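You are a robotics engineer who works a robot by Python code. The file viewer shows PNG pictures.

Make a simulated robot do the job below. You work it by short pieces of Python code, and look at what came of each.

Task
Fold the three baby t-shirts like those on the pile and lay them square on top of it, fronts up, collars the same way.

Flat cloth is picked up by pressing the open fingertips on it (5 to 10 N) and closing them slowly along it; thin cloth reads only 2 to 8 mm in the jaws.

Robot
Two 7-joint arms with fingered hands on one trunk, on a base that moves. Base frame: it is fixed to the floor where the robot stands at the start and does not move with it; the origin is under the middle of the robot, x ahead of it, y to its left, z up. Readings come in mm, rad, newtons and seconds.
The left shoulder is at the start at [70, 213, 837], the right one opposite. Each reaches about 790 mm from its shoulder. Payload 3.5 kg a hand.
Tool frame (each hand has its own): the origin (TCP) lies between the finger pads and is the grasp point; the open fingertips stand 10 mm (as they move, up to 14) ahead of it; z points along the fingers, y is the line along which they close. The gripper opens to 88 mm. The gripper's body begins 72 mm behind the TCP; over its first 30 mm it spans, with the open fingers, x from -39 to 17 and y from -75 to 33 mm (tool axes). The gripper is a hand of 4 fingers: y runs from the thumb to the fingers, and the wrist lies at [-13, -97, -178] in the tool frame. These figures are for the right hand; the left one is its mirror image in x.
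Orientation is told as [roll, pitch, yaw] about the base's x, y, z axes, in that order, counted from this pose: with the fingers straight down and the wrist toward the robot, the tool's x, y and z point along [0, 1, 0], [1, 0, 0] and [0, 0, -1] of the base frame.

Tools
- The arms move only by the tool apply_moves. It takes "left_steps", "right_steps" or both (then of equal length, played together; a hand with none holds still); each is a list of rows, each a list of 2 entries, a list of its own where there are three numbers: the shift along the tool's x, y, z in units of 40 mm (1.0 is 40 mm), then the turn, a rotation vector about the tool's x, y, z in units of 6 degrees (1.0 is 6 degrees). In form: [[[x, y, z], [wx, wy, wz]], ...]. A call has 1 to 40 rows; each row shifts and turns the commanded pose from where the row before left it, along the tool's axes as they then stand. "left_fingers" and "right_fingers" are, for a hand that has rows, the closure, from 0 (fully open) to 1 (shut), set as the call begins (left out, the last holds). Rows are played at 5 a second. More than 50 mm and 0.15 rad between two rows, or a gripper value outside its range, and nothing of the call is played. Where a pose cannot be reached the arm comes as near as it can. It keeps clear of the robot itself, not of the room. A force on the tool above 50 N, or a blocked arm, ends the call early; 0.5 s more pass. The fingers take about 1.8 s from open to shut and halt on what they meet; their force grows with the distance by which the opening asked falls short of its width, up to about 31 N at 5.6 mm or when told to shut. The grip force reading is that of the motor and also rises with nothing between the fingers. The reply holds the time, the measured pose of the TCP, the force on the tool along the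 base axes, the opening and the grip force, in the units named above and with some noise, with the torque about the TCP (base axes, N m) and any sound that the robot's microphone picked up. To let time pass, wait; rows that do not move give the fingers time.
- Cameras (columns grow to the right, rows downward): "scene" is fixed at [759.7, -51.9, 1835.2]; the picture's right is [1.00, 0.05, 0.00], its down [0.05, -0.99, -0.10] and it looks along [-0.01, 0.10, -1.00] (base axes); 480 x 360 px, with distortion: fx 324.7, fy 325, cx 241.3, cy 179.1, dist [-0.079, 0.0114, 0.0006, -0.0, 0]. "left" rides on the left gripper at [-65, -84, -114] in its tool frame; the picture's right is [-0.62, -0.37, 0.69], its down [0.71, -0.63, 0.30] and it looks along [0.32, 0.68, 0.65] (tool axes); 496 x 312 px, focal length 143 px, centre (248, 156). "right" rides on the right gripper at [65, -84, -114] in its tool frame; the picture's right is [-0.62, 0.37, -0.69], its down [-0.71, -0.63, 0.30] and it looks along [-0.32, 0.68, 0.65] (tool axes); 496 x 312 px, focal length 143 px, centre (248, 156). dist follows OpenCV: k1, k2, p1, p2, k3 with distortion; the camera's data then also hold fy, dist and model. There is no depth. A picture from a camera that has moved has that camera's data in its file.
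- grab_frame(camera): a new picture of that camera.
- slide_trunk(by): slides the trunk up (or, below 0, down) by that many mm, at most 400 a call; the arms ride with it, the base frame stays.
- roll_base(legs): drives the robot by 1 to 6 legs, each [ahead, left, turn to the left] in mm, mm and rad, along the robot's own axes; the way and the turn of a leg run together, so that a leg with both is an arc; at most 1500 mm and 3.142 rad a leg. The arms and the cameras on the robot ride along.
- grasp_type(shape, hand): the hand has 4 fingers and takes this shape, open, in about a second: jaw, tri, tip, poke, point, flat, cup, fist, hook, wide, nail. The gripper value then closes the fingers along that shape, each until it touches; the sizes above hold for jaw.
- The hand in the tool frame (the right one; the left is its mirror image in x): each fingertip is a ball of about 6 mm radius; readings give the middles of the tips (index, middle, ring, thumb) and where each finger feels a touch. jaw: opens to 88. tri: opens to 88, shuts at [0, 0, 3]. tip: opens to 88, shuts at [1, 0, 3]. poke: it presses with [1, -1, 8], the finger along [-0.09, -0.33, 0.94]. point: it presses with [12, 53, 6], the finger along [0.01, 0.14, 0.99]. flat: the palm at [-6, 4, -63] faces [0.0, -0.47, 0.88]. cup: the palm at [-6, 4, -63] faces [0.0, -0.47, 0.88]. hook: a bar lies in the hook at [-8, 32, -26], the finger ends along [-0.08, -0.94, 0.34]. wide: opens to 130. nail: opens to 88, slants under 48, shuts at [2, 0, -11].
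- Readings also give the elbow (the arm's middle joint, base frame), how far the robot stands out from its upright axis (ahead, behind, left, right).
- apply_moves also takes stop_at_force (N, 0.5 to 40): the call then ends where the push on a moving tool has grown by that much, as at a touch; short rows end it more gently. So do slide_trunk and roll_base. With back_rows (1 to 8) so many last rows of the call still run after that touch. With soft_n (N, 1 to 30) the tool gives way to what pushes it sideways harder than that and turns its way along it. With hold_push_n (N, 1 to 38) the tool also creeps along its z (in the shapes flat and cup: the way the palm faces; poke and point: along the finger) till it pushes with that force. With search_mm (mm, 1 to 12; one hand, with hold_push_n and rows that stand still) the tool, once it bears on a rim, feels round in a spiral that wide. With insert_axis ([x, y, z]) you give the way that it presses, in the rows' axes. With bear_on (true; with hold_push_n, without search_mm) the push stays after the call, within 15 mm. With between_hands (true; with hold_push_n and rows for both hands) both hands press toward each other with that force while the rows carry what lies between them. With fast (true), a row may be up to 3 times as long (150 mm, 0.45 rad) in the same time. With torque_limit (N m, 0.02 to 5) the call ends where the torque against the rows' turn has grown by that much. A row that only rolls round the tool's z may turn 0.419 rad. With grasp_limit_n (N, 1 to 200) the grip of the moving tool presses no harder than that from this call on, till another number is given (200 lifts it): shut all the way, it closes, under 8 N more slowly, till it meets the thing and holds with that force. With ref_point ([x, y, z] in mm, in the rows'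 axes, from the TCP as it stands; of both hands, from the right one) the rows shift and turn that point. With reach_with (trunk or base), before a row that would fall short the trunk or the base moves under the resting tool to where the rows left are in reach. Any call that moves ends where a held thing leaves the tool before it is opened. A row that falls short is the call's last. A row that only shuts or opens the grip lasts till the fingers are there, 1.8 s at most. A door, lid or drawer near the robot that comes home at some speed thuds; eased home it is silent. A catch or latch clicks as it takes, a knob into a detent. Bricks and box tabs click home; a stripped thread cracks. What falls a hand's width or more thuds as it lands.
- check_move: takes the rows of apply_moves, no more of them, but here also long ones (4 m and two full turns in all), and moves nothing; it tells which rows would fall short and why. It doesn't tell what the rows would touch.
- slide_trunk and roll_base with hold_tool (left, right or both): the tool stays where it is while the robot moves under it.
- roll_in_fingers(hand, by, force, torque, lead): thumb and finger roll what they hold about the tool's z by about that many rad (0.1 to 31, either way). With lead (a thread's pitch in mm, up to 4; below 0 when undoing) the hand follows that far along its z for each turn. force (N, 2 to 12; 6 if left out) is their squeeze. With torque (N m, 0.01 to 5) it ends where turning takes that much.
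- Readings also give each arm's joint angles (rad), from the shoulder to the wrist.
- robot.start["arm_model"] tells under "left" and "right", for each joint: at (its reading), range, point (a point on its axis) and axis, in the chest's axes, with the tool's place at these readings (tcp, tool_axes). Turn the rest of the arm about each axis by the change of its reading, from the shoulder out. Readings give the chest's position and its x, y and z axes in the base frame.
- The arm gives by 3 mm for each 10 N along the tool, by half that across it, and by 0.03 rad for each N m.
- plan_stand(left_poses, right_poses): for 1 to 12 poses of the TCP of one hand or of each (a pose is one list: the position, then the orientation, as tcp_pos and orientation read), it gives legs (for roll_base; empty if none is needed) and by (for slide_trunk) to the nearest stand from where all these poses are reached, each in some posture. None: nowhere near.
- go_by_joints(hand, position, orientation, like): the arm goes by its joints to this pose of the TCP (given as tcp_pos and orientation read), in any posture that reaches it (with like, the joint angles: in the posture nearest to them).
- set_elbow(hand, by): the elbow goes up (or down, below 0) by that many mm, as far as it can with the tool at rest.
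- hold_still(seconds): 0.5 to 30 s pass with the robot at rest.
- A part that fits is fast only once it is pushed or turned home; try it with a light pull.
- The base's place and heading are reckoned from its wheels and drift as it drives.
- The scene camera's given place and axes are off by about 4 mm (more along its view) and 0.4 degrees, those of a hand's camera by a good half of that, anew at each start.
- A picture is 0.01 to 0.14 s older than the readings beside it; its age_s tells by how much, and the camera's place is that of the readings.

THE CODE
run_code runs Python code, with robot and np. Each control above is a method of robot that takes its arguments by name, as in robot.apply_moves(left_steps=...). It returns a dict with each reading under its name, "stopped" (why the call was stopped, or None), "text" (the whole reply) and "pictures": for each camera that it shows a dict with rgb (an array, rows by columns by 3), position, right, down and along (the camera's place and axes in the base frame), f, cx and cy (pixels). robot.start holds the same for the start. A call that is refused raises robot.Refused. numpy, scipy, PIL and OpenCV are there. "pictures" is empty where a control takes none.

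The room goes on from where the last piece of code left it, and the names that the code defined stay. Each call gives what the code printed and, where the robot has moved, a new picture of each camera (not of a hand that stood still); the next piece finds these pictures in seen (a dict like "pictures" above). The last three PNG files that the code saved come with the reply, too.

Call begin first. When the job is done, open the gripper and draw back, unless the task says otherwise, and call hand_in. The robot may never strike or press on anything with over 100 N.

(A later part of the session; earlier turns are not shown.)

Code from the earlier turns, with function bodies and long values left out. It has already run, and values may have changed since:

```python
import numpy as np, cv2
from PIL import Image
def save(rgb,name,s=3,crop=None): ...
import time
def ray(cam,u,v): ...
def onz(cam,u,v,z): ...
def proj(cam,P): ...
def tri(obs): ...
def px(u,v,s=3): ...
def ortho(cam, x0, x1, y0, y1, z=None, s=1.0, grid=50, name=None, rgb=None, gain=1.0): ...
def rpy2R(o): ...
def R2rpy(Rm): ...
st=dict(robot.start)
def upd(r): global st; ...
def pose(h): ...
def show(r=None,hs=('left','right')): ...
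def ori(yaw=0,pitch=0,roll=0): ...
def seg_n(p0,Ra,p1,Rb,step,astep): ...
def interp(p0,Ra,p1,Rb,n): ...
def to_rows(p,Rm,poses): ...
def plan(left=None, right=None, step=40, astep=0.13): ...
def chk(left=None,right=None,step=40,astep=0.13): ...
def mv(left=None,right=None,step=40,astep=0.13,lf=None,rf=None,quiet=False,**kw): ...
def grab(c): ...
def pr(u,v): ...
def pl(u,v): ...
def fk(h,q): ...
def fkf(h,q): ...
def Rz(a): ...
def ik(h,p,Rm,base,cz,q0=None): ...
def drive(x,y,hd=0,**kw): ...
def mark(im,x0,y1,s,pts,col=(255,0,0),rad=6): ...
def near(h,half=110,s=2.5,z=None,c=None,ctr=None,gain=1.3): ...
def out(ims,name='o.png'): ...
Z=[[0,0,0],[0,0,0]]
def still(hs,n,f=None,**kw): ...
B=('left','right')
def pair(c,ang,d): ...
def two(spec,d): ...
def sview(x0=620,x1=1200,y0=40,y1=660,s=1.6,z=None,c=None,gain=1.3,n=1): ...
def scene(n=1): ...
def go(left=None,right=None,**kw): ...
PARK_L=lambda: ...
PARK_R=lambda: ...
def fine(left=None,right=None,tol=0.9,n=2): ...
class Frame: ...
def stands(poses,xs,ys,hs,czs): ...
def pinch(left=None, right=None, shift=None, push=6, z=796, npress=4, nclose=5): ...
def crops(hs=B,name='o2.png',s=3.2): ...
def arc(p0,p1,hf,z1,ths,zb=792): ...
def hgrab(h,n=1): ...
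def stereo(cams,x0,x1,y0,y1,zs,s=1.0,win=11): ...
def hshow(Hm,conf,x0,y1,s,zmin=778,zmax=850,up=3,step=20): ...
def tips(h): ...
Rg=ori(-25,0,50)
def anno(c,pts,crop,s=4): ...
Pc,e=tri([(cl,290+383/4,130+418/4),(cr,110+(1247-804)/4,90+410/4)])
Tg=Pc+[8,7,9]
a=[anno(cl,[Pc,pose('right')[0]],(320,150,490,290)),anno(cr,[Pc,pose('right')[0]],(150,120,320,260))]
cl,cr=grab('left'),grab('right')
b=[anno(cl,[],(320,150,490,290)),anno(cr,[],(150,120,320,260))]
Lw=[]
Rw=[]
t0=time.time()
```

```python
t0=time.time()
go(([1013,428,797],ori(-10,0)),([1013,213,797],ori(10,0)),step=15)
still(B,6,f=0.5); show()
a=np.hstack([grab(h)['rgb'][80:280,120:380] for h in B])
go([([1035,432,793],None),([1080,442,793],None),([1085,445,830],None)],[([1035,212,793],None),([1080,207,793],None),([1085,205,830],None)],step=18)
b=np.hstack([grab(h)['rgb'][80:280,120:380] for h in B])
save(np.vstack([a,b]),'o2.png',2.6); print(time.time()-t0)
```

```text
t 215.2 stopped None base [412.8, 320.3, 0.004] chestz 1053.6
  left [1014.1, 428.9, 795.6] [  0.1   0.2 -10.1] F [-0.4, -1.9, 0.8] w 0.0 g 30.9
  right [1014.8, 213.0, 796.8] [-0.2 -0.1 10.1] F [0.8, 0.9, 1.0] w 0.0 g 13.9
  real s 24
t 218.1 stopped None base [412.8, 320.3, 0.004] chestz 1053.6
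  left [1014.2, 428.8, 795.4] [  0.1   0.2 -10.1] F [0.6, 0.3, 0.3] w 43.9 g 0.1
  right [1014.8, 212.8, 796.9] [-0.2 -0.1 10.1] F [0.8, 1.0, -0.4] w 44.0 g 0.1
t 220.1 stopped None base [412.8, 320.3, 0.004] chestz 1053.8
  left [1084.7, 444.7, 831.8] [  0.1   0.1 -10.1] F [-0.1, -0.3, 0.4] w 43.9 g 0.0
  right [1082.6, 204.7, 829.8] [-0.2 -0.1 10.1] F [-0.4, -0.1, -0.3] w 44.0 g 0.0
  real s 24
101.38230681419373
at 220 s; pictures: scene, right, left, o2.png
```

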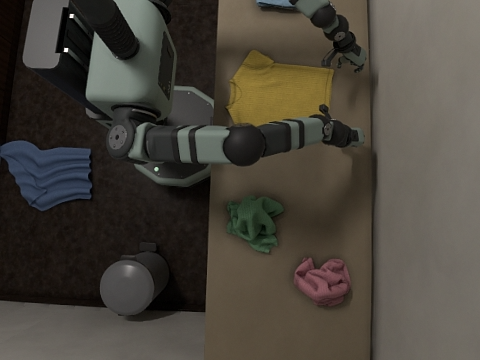

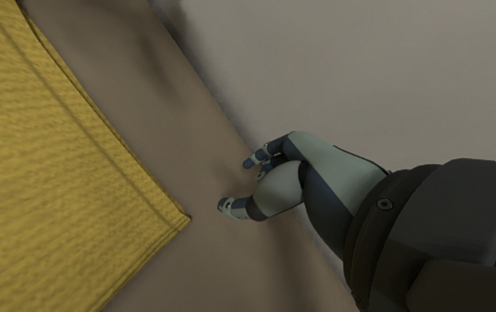

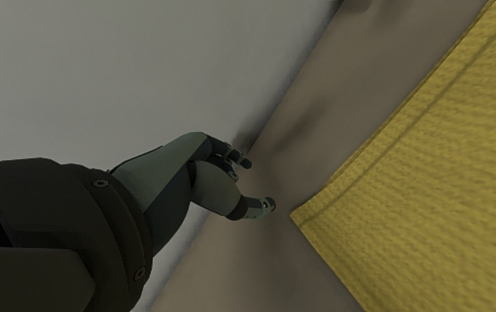

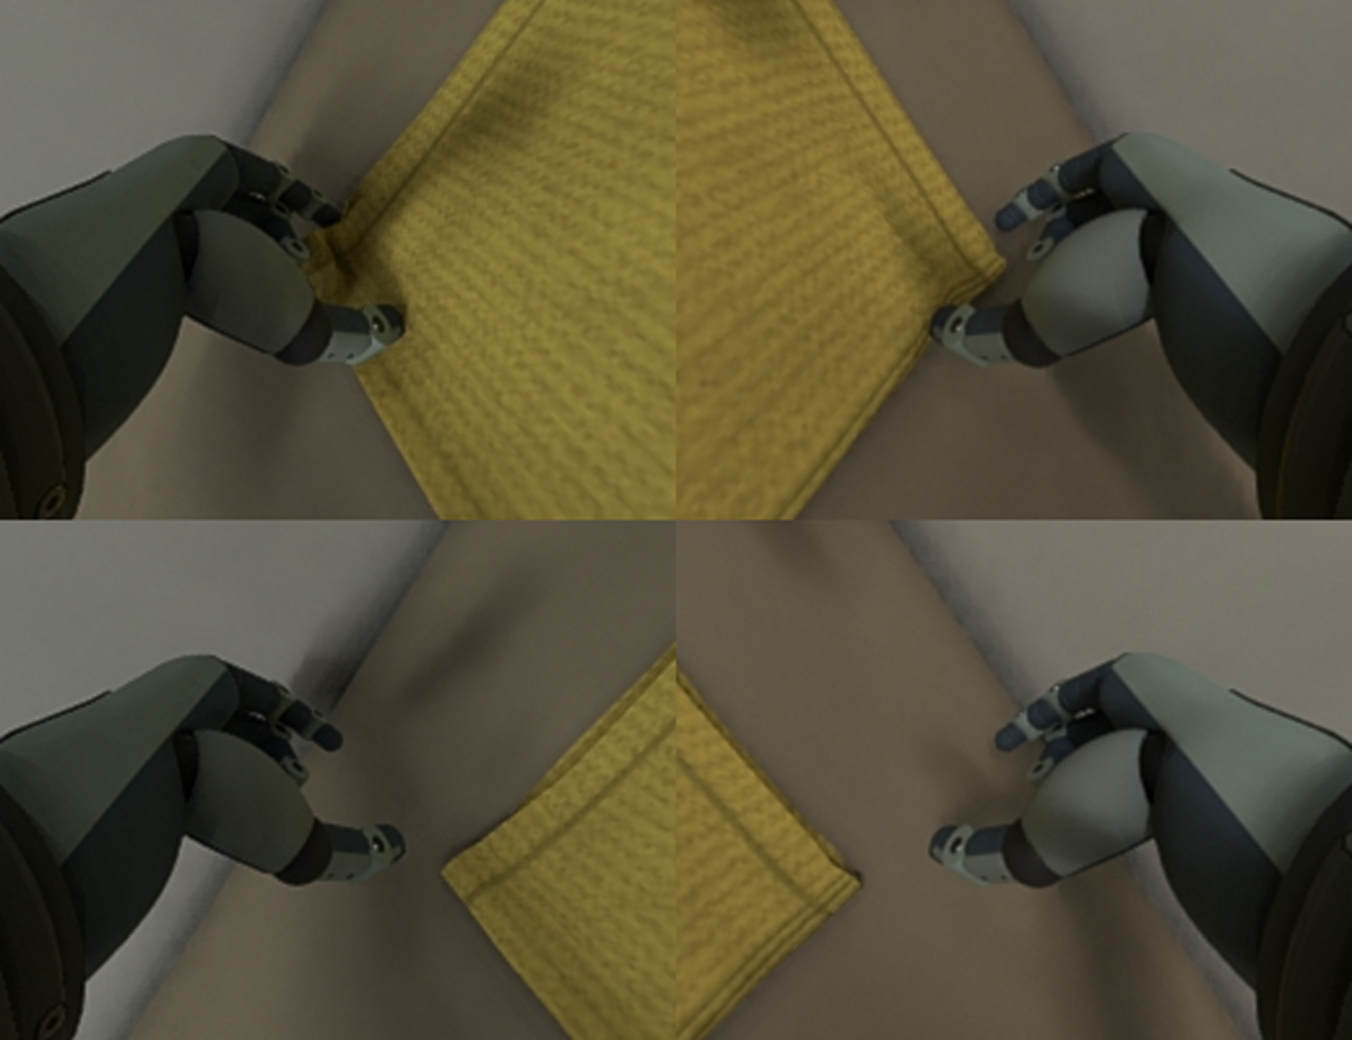

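```python
t0=time.time()
go(([880,640,930],ori(-20)),([880,-10,930],ori(20)),step=48)
cl,cr=grab('left'),grab('right')
out([sview(s=1.8,x0=650,x1=1100,y0=80,y1=600,n=2)])
save(np.hstack([cl['rgb'][:200,248:],cr['rgb'][:200,:248]]),'o2.png',3.5); print(time.time()-t0)
```

```text
t 223.0 stopped None base [412.8, 320.3, 0.004] chestz 1053.6
  left [880.7, 640.7, 927.3] [  0.    0.  -20.1] F [0.1, 0.1, 0.5] w 44.0 g 0.1
  right [880.2, -8.5, 931.6] [ 0.3  0.1 19.7] F [0.3, -0.9, 0.3] w 44.0 g 0.1
  real s 4
8.510521650314331
at 223 s; pictures: scene, right, left, o.png, o2.png
```

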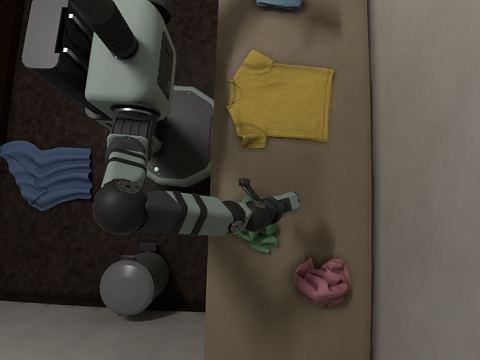

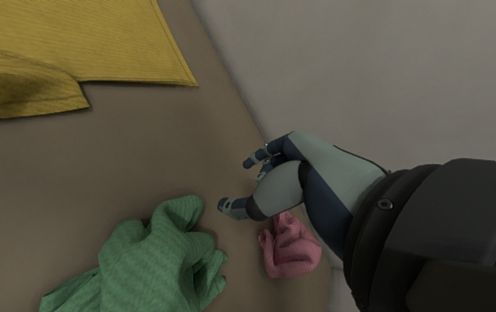

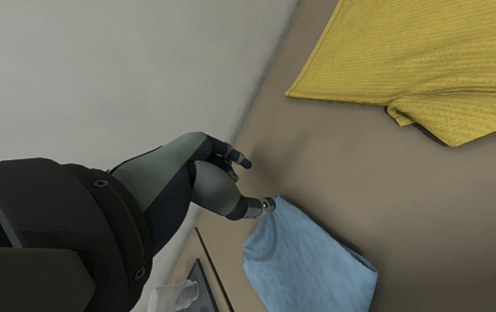

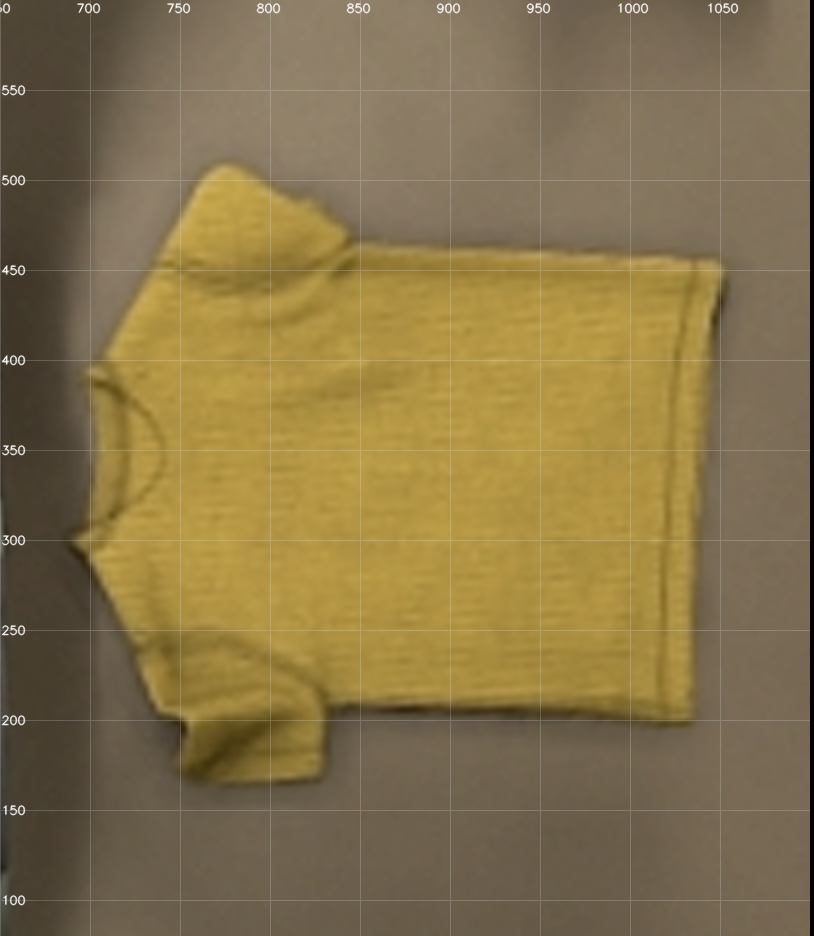

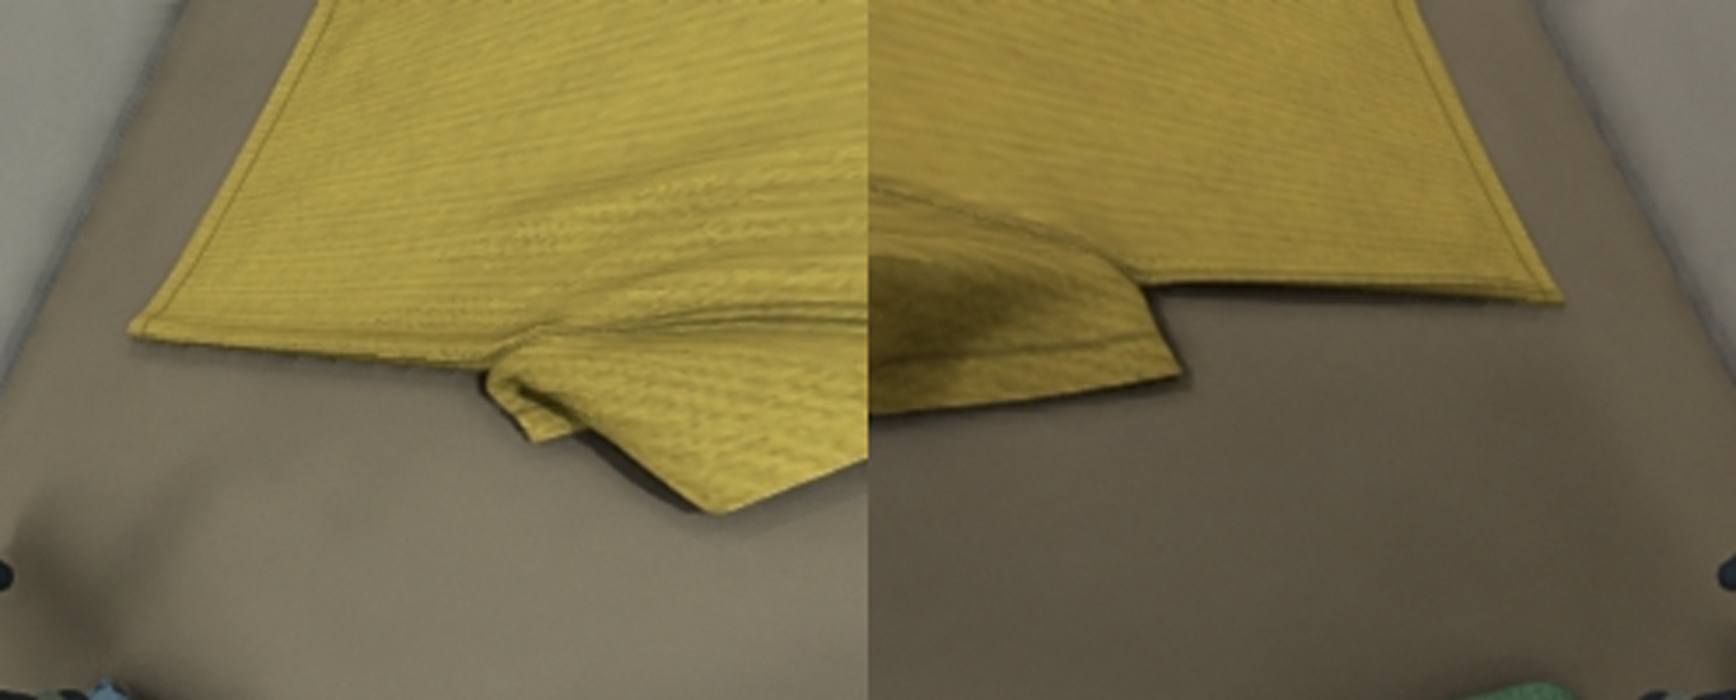

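```python
t0=time.time()
F=Frame((693.5,347.5),-3.45); vdir=F.R@[0,1]; udir=F.R@[1,0]
drive(400,370,10)
go([([820,600,900],ori(-60)),(F(75,139,830),ori(-93))],[([1000,250,920],ori(45)),(F(333,112,825),ori(86))],lf=0.66,rf=0.77,step=45)
out([near('left',s=3.5,half=90,z=790),near('right',s=3.5,half=90,z=785)]); print(st['left_fingertips'],st['right_fingertips'],time.time()-t0)
```

```text
base [399.8, 371.1, 0.177] None
t 228.1 stopped None base [399.8, 371.1, 0.177] chestz 1053.3
  left [775.8, 482.5, 828.7] [  0.   -0.2 -93. ] F [-0.4, -0.2, -0.5] w 27.7 g 0.1
  right [1032.3, 440.1, 824.5] [ 0.   0.2 85.9] F [0.1, 0.9, -0.9] w 19.5 g 0.1
  real s 5
[[-0.1, 21.5, 4.7], [6.5, -3.0, -40.3], [21.4, -5.8, -47.3], [1.0, -20.6, 2.5]] [[-0.2, 14.5, 4.1], [-7.1, -4.4, -38.9], [-21.7, -6.3, -45.9], [0.4, -16.1, 1.9]] 8.51599407196045
at 228 s; pictures: scene, right, left, o.png
```

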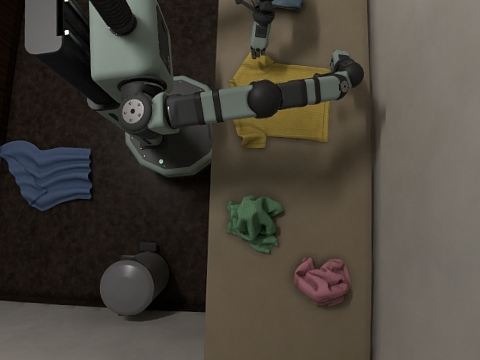

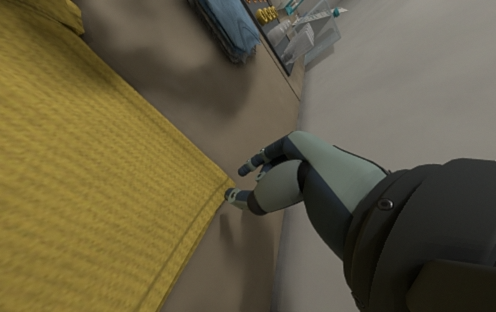

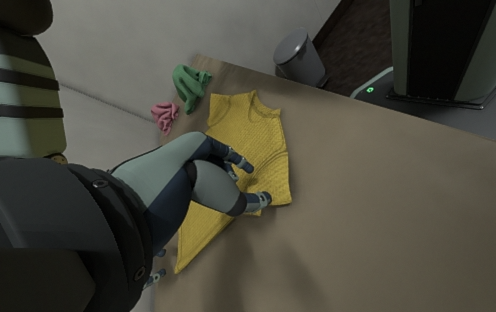

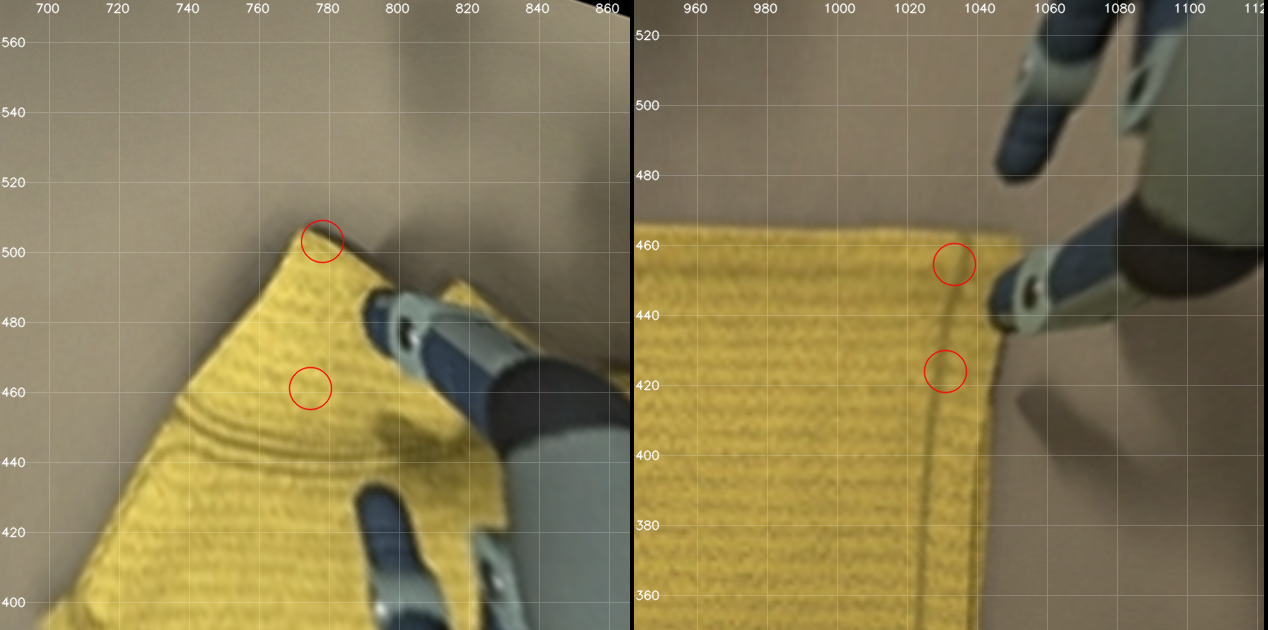

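```python
def pinch(left=None,right=None,shift=None,push=6,z=796,npress=4,nclose=6,limit=14):
    W={h:w for h,w in (('left',left),('right',right)) if w is not None}
    zz=z if isinstance(z,dict) else {h:z for h in W}
    T={h:(np.r_[w[0][:2],zz[h]],w[1]) for h,w in W.items()}
    mv(**{h:[(t[0]+[0,0,10],t[1])] for h,t in T.items()},step=25,quiet=True)
    mv(**T,step=12,quiet=True)
    still(tuple(W),npress,hold_push_n=push); show(hs=tuple(W))
    a={}
    for h in W:
        d=np.r_[shift[h],0] if shift and h in shift else np.zeros(3)
        dt=pose(h)[1].T@d/40/3
        a[h+'_steps']=[[[float(x) for x in dt],[0,0,0]]]*3+[Z]*(nclose-3); a[h+'_fingers']=1.0
    upd(robot.apply_moves(**a,hold_push_n=push,grasp_limit_n=limit)); show(hs=tuple(W))
    print([st[h+'_fingertips'][::3] for h in W])
t0=time.time()
PL0,PR0=np.array([775.5,479.5]),np.array([1033,445.5])
pinch((PL0,ori(-93)),(PR0,ori(86)),shift={'left':-10*vdir,'right':-6*vdir},z={'left':799,'right':796})
go((np.r_[PL0-22*vdir,822],None),(np.r_[PR0-16*vdir,812],None),step=10)
crops(); print(time.time()-t0)
```

```text
t 230.7 stopped None base [399.8, 371.1, 0.177] chestz 1053.1
  left [774.5, 480.3, 792.4] [  0.    0.2 -92.9] F [0.9, 0.5, 4.9] w 27.8 g 0.1
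  right [1032.5, 445.8, 790.9] [-0.1 -0.3 85.9] F [0.0, 0.1, 6.0] w 19.9 g 0.1
t 232.5 stopped None base [399.8, 371.1, 0.177] chestz 1052.8
  left [774.8, 469.3, 792.9] [  0.2   0.2 -93. ] F [1.0, -0.1, 7.2] w 0.0 g 13.7
  right [1031.8, 441.2, 791.1] [-0.1 -0.3 86. ] F [-0.1, -1.1, 5.6] w 0.0 g 13.7
[[[-2.2, 5.3, 4.2], [-0.1, -8.1, 3.7]], [[0.7, 3.6, 4.4], [0.0, -7.2, 2.9]]]
t 233.9 stopped None base [399.8, 371.1, 0.177] chestz 1052.3
  left [773.9, 459.1, 818.5] [ -0.2   0.2 -93. ] F [1.0, -0.2, 0.8] w 0.0 g 14.4
  right [1030.6, 428.3, 809.8] [ 0.  -0.3 85.9] F [-0.2, 0.1, -0.4] w 0.0 g 13.9
  real s 18
57.826756954193115
at 234 s; pictures: scene, right, left, o2.png
```

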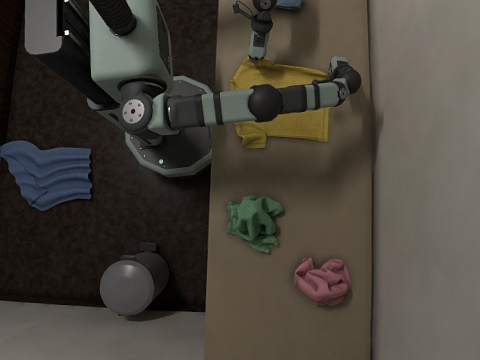

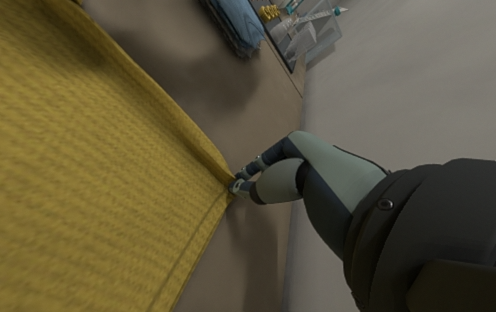

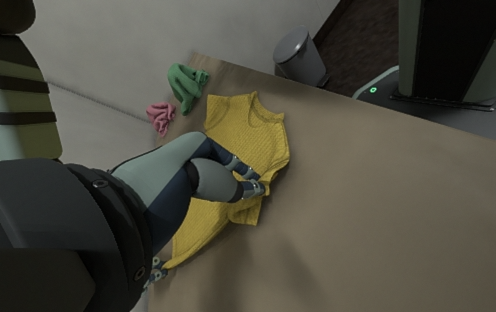

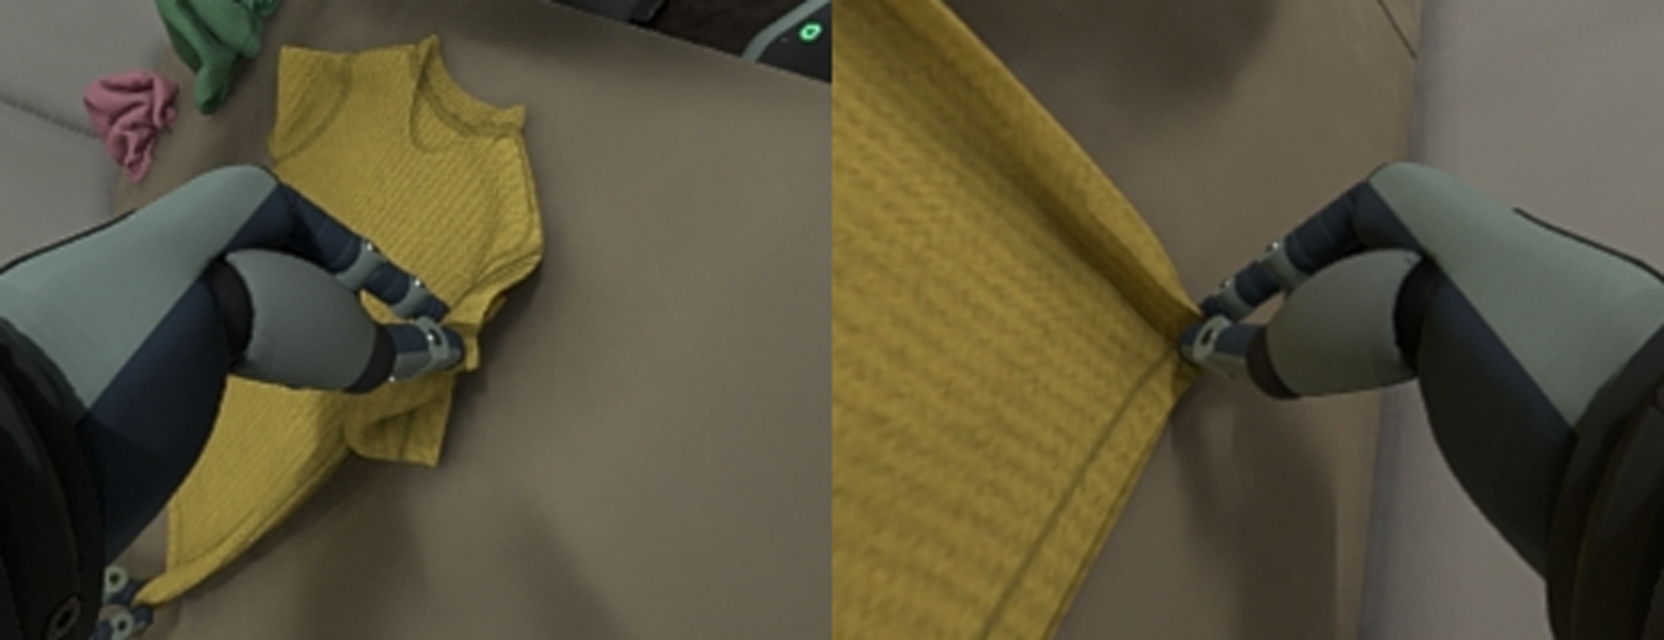

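```python
t0=time.time()
def at(p,dv,z): return np.r_[np.array(p[:2])+dv*vdir,z]
Lw=[(at(PL0,d,z),None) for d,z in ((-40,838),(-65,842),(-92,828),(-108,804))]
Rw=[(at(PR0,d,z),None) for d,z in ((-27,818),(-42,819),(-57,811),(-65,799))]
go(Lw,Rw,step=18)
def tri3(x0=660,x1=1090,y0=130,y1=540,s=1.5,z=787):
    out([ortho(c,x0,x1,y0,y1,s=s,gain=1.3,z=z) for c in (grab('left'),grab('right'),scene())])
tri3(); print(time.time()-t0)
```

```text
t 236.2 stopped None base [399.8, 371.1, 0.177] chestz 1052.3
  left [769.1, 370.4, 804.1] [ -0.1   0.5 -93. ] F [-0.2, -0.6, 1.8] w 0.0 g 13.8
  right [1030.5, 380.5, 799.0] [ 0.  -0.3 86. ] F [1.3, 0.0, -0.2] w 0.0 g 13.8
  real s 23
25.730517864227295
at 236 s; pictures: scene, right, left, o.png
```

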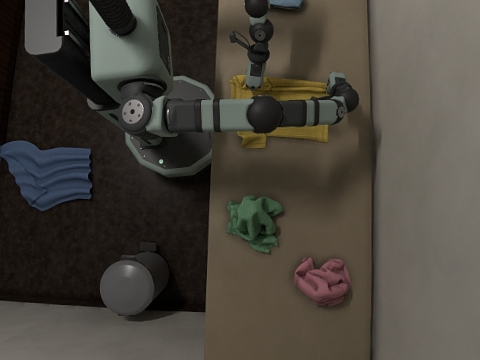

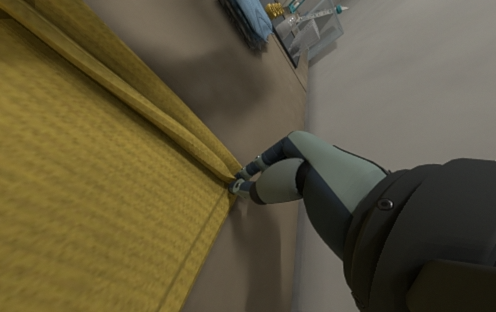

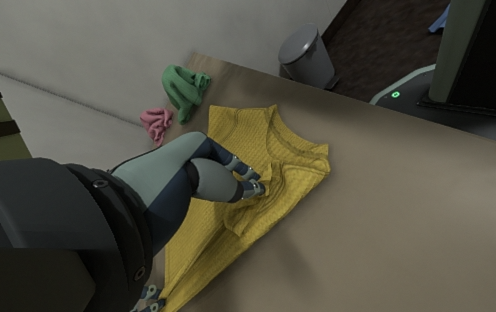

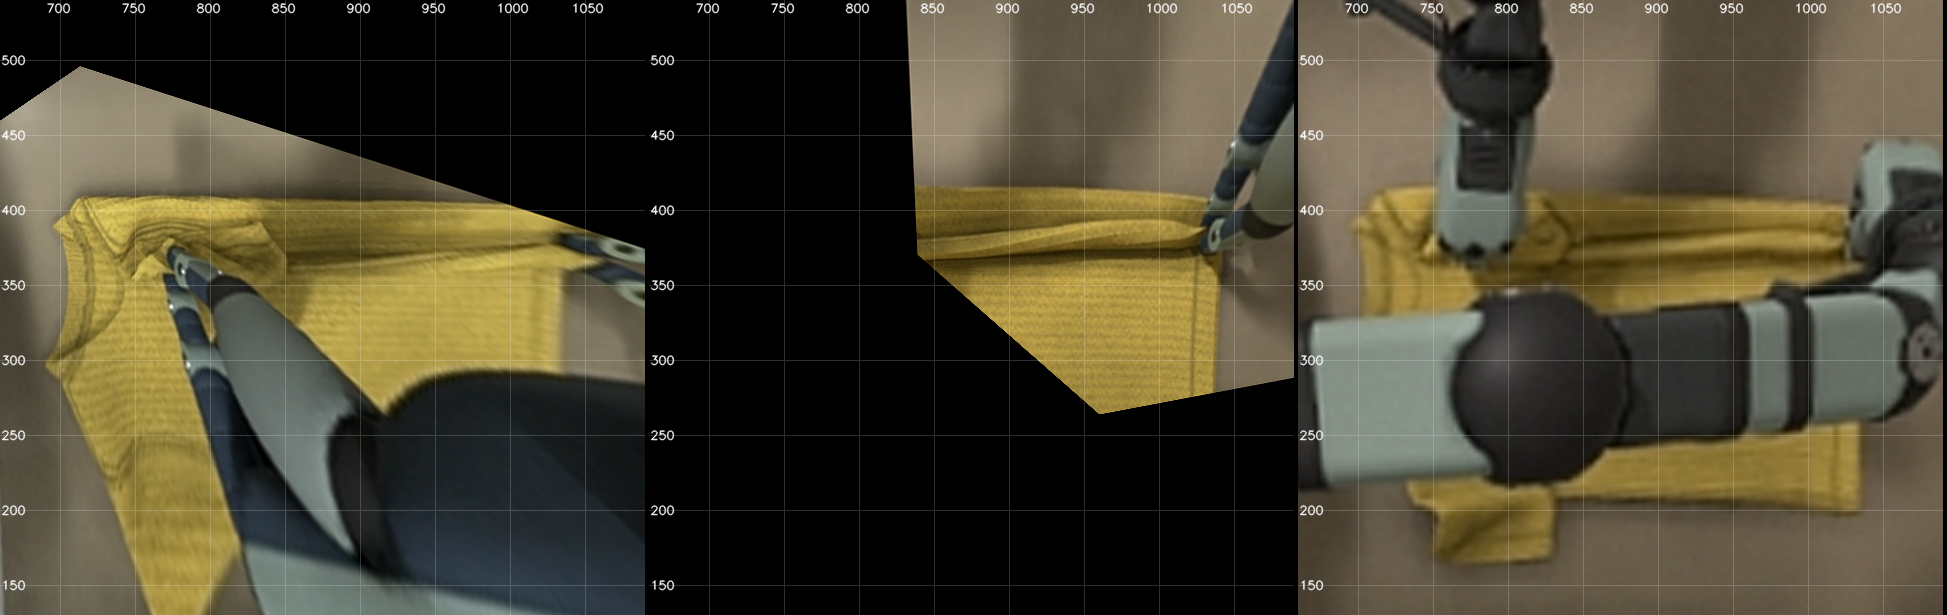

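```python
t0=time.time()
pl_,pr_=pose('left')[0],pose('right')[0]
still(B,5,f={'left':0.45,'right':0.65}); show()
a=np.hstack([grab(h)['rgb'][80:280,120:380] for h in B])
go([(at(pl_,-15,801),None),(at(pl_,-105,799),None),(at(pl_,-110,835),None)],[(at(pr_,-10,797),None),(at(pr_,-65,797),None),(at(pr_,-68,830),None)],step=18)
b=np.hstack([grab(h)['rgb'][80:280,120:380] for h in B])
save(np.vstack([a,b]),'o2.png',2.6); tri3(); print(time.time()-t0)
```

```text
t 237.9 stopped None base [399.8, 371.1, 0.177] chestz 1053.5
  left [769.2, 370.5, 803.9] [ -0.1   0.5 -93. ] F [-0.6, 0.5, 0.3] w 48.0 g 0.0
  right [1031.3, 379.8, 797.6] [ 0.2 -0.3 86.1] F [-0.5, 0.6, 1.3] w 32.8 g 0.1
t 240.9 stopped None base [399.8, 371.1, 0.177] chestz 1051.6
  left [762.5, 260.4, 833.8] [ -0.2   0.5 -93. ] F [-0.8, 0.6, 0.5] w 48.1 g 0.0
  right [1025.8, 312.1, 829.8] [ 0.2 -0.3 86.1] F [0.4, -0.2, -0.5] w 32.8 g 0.1
  real s 25
46.85656118392944
at 241 s; pictures: scene, right, left, o2.png, o.png
```

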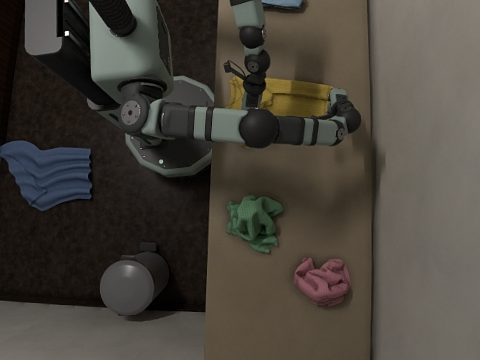

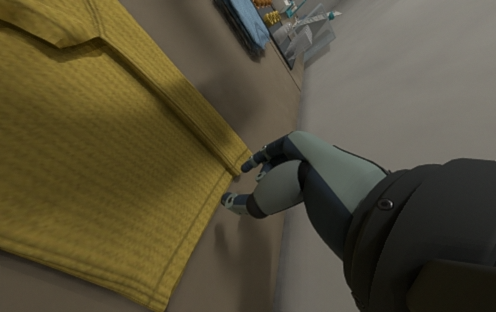

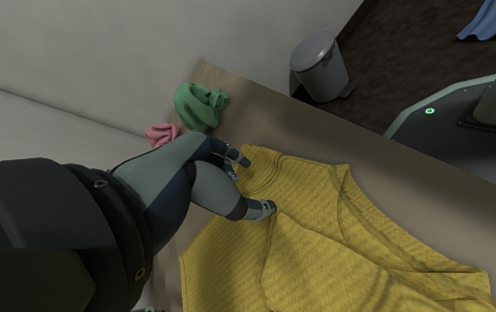

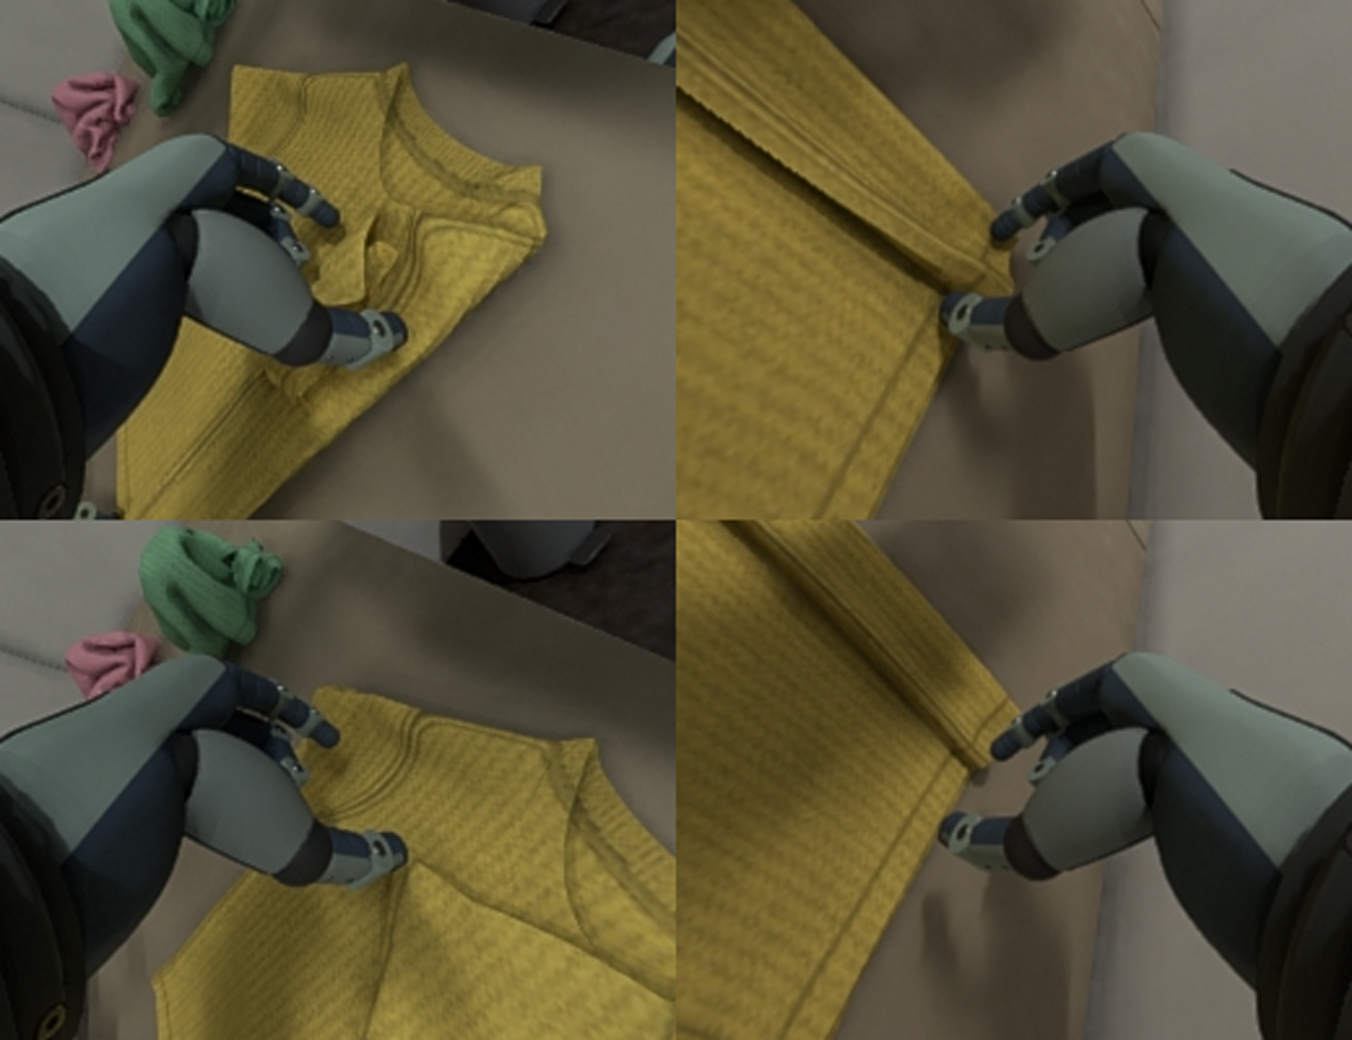

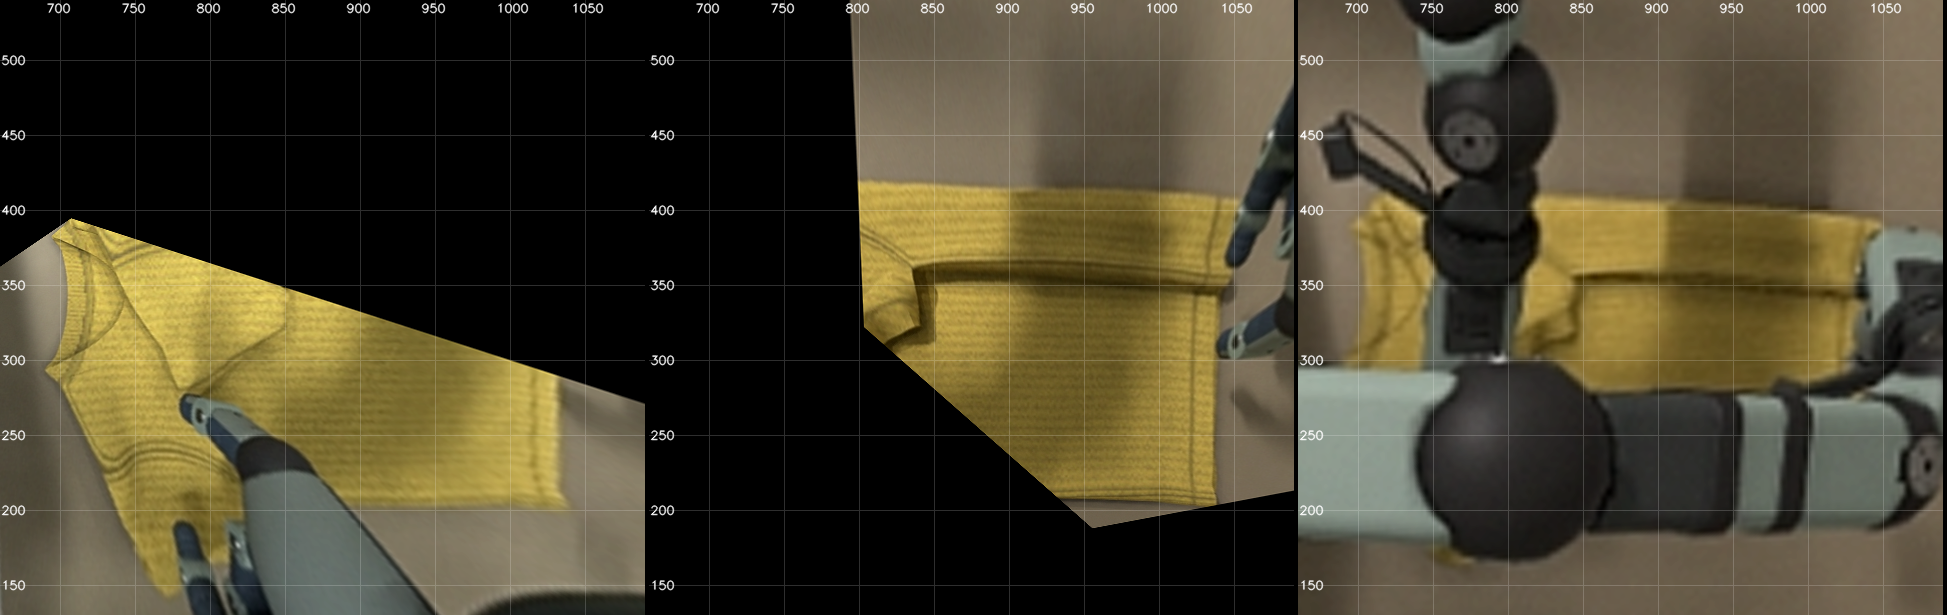

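```python
t0=time.time()
go([([800,420,920],ori(-70)),([880,640,950],ori(-20))],[([1000,200,920],ori(50)),([900,20,950],ori(25))],step=48)
drive(400,315,-12)
out([sview(s=2,x0=650,x1=1100,y0=100,y1=480,n=2)]); print(time.time()-t0)
```

```text
t 244.5 stopped None base [399.8, 371.1, 0.177] chestz 1052.6
  left [879.1, 641.0, 950.5] [ -0.1  -0.1 -19.9] F [0.0, -0.1, 0.6] w 47.9 g 0.1
  right [898.9, 22.1, 949.4] [ 0.1 -0.2 25.3] F [-0.2, -0.1, -0.1] w 32.8 g 0.1
  real s 5
base [399.5, 312.4, -0.207] None
10.103596210479736
at 247 s; pictures: scene, right, left, o.png
```

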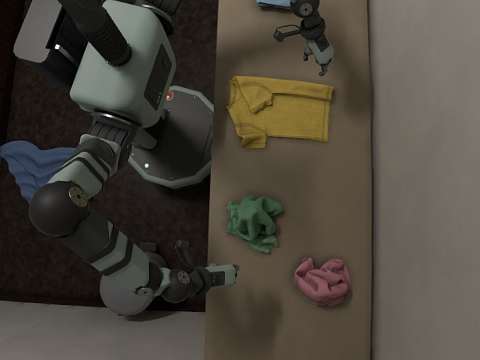

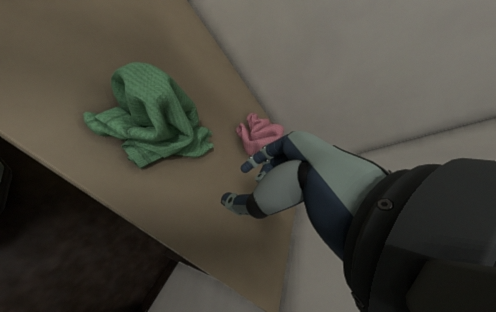

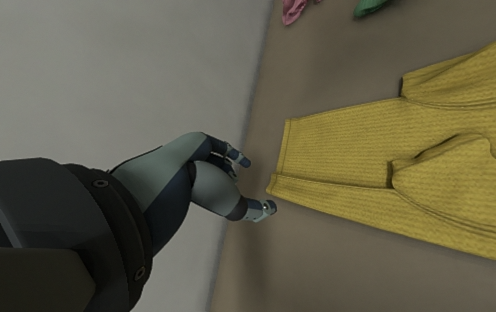

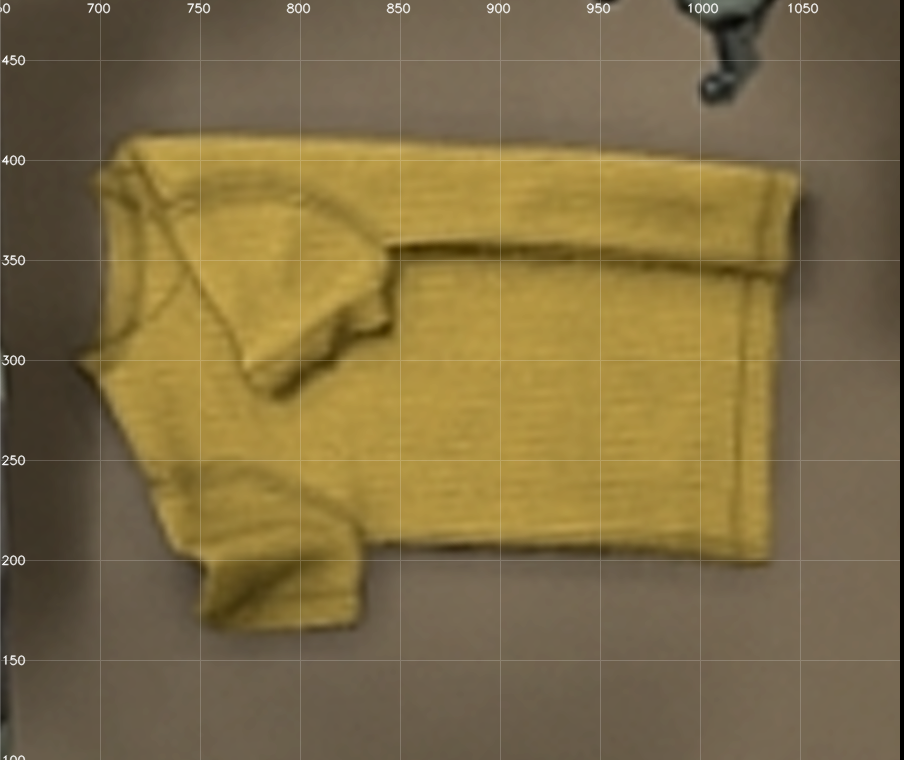

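```python
t0=time.time()
go([([1010,380,920],ori(-60)),(F(328,-110,825),ori(-92))],[([800,60,920],ori(50)),([770,183,835],ori(88))],lf=0.77,rf=0.72,step=45)
out([near('left',s=3.5,half=90,z=785),near('right',s=3.5,half=90,z=785)]); print(time.time()-t0)
crops()
```

```text
t 250.5 stopped None base [399.5, 312.4, -0.205] chestz 1053.1
  left [1015.6, 217.1, 825.7] [  0.2  -0.1 -92. ] F [0.3, 0.4, 0.3] w 20.5 g 0.0
  right [769.7, 181.4, 834.1] [ 0.1 -0.1 87.8] F [-0.9, 0.7, -0.2] w 24.5 g 0.1
  real s 6
9.487673997879028
at 251 s; pictures: scene, right, left, o.png, o2.png
```

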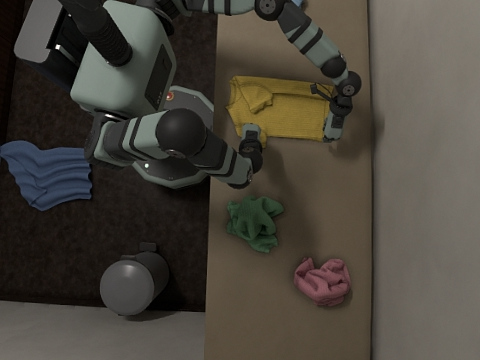

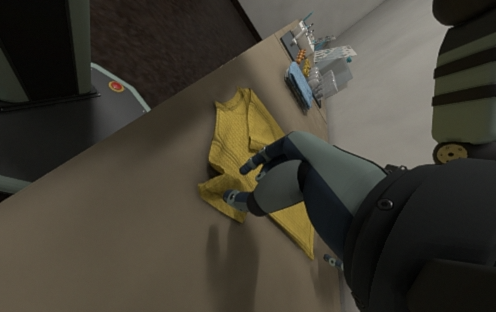

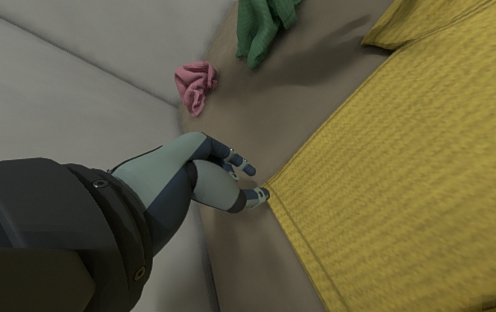

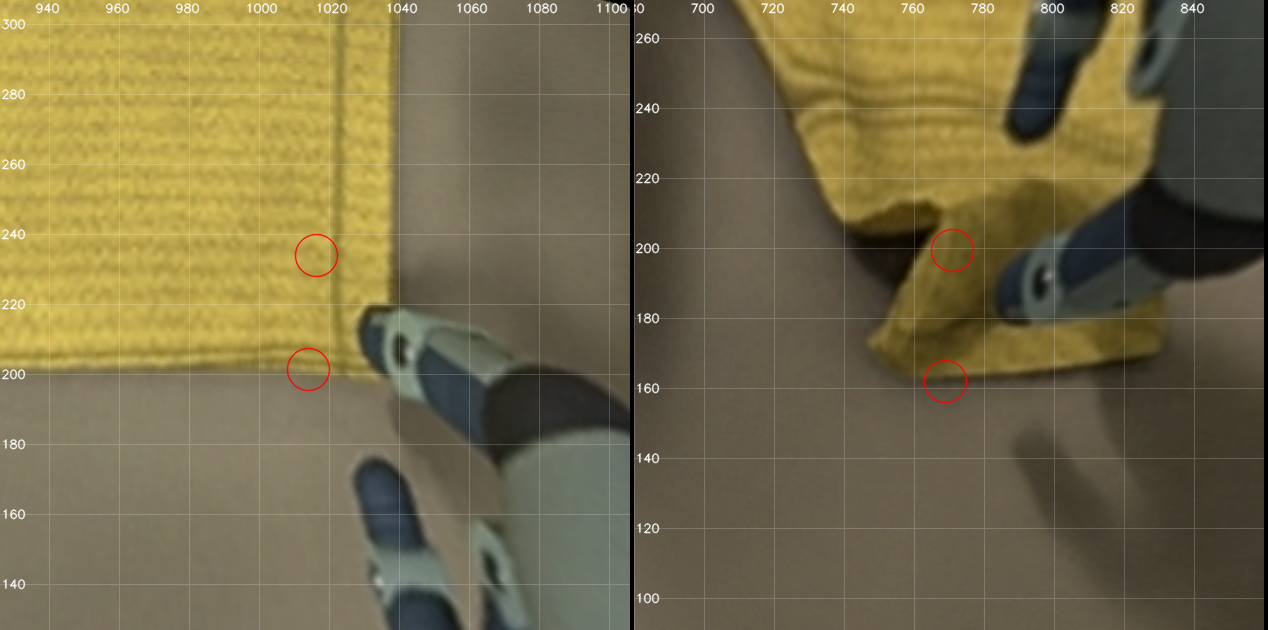

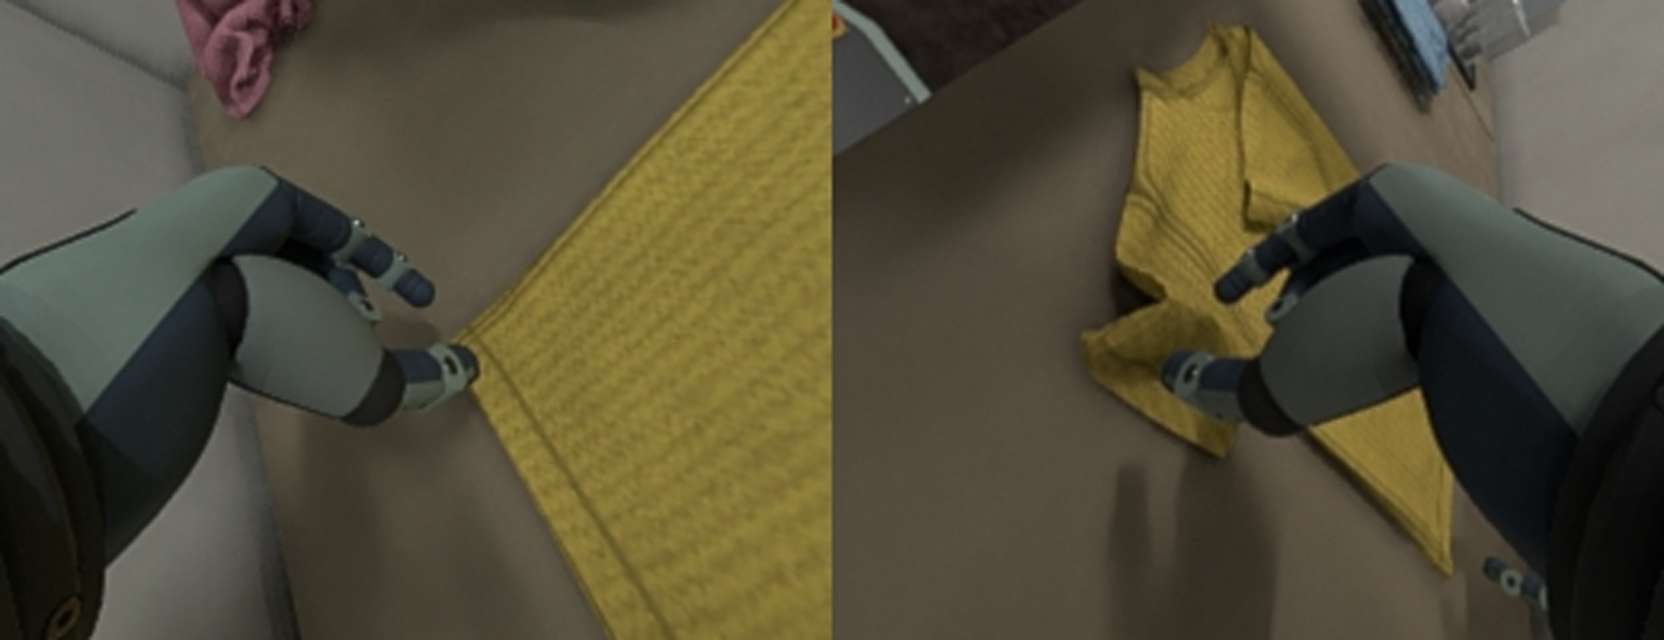

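```python
t0=time.time()
still(('right',),2,f=0.77)
PL0,PR0=np.array([1021,218.5]),np.array([768,183])
pinch((PL0,ori(-92)),(PR0,ori(88)),shift={'left':6*vdir,'right':0*vdir},z={'left':796,'right':798})
go((at(PL0,16,812),None),(at(PR0,-8,835),None),step=12)
crops(); print(time.time()-t0)
```

```text
t 254.4 stopped None base [399.5, 312.4, -0.205] chestz 1052.4
  left [1019.1, 219.1, 791.0] [ -0.3   0.3 -92.1] F [-0.7, 0.7, 6.7] w 20.6 g 0.0
  right [766.4, 182.4, 791.8] [ 0.  -0.1 87.8] F [0.0, -0.6, 1.1] w 21.4 g 0.0
t 256.1 stopped None base [399.5, 312.4, -0.207] chestz 1052.3
  left [1020.6, 225.5, 790.9] [ -0.3   0.3 -92.1] F [-0.8, 0.3, 5.2] w 0.3 g 13.7
  right [766.1, 182.9, 792.1] [ 0.  -0.1 87.8] F [-0.7, 0.3, 7.1] w 0.0 g 13.9
[[[-1.1, 4.7, 3.9], [-0.2, -7.8, 3.1]], [[1.1, 5.1, 4.0], [0.2, -7.3, 2.8]]]
t 258.0 stopped None base [399.5, 312.4, -0.205] chestz 1053.3
  left [1020.7, 234.5, 810.2] [ -0.4   0.4 -92.1] F [-0.9, 0.6, 0.1] w 0.3 g 13.9
  right [768.3, 175.4, 831.7] [ 0.  -0.1 87.8] F [1.0, 0.2, -0.1] w 0.0 g 14.6
  real s 29
64.18677091598511
at 258 s; pictures: scene, right, left, o2.png
```

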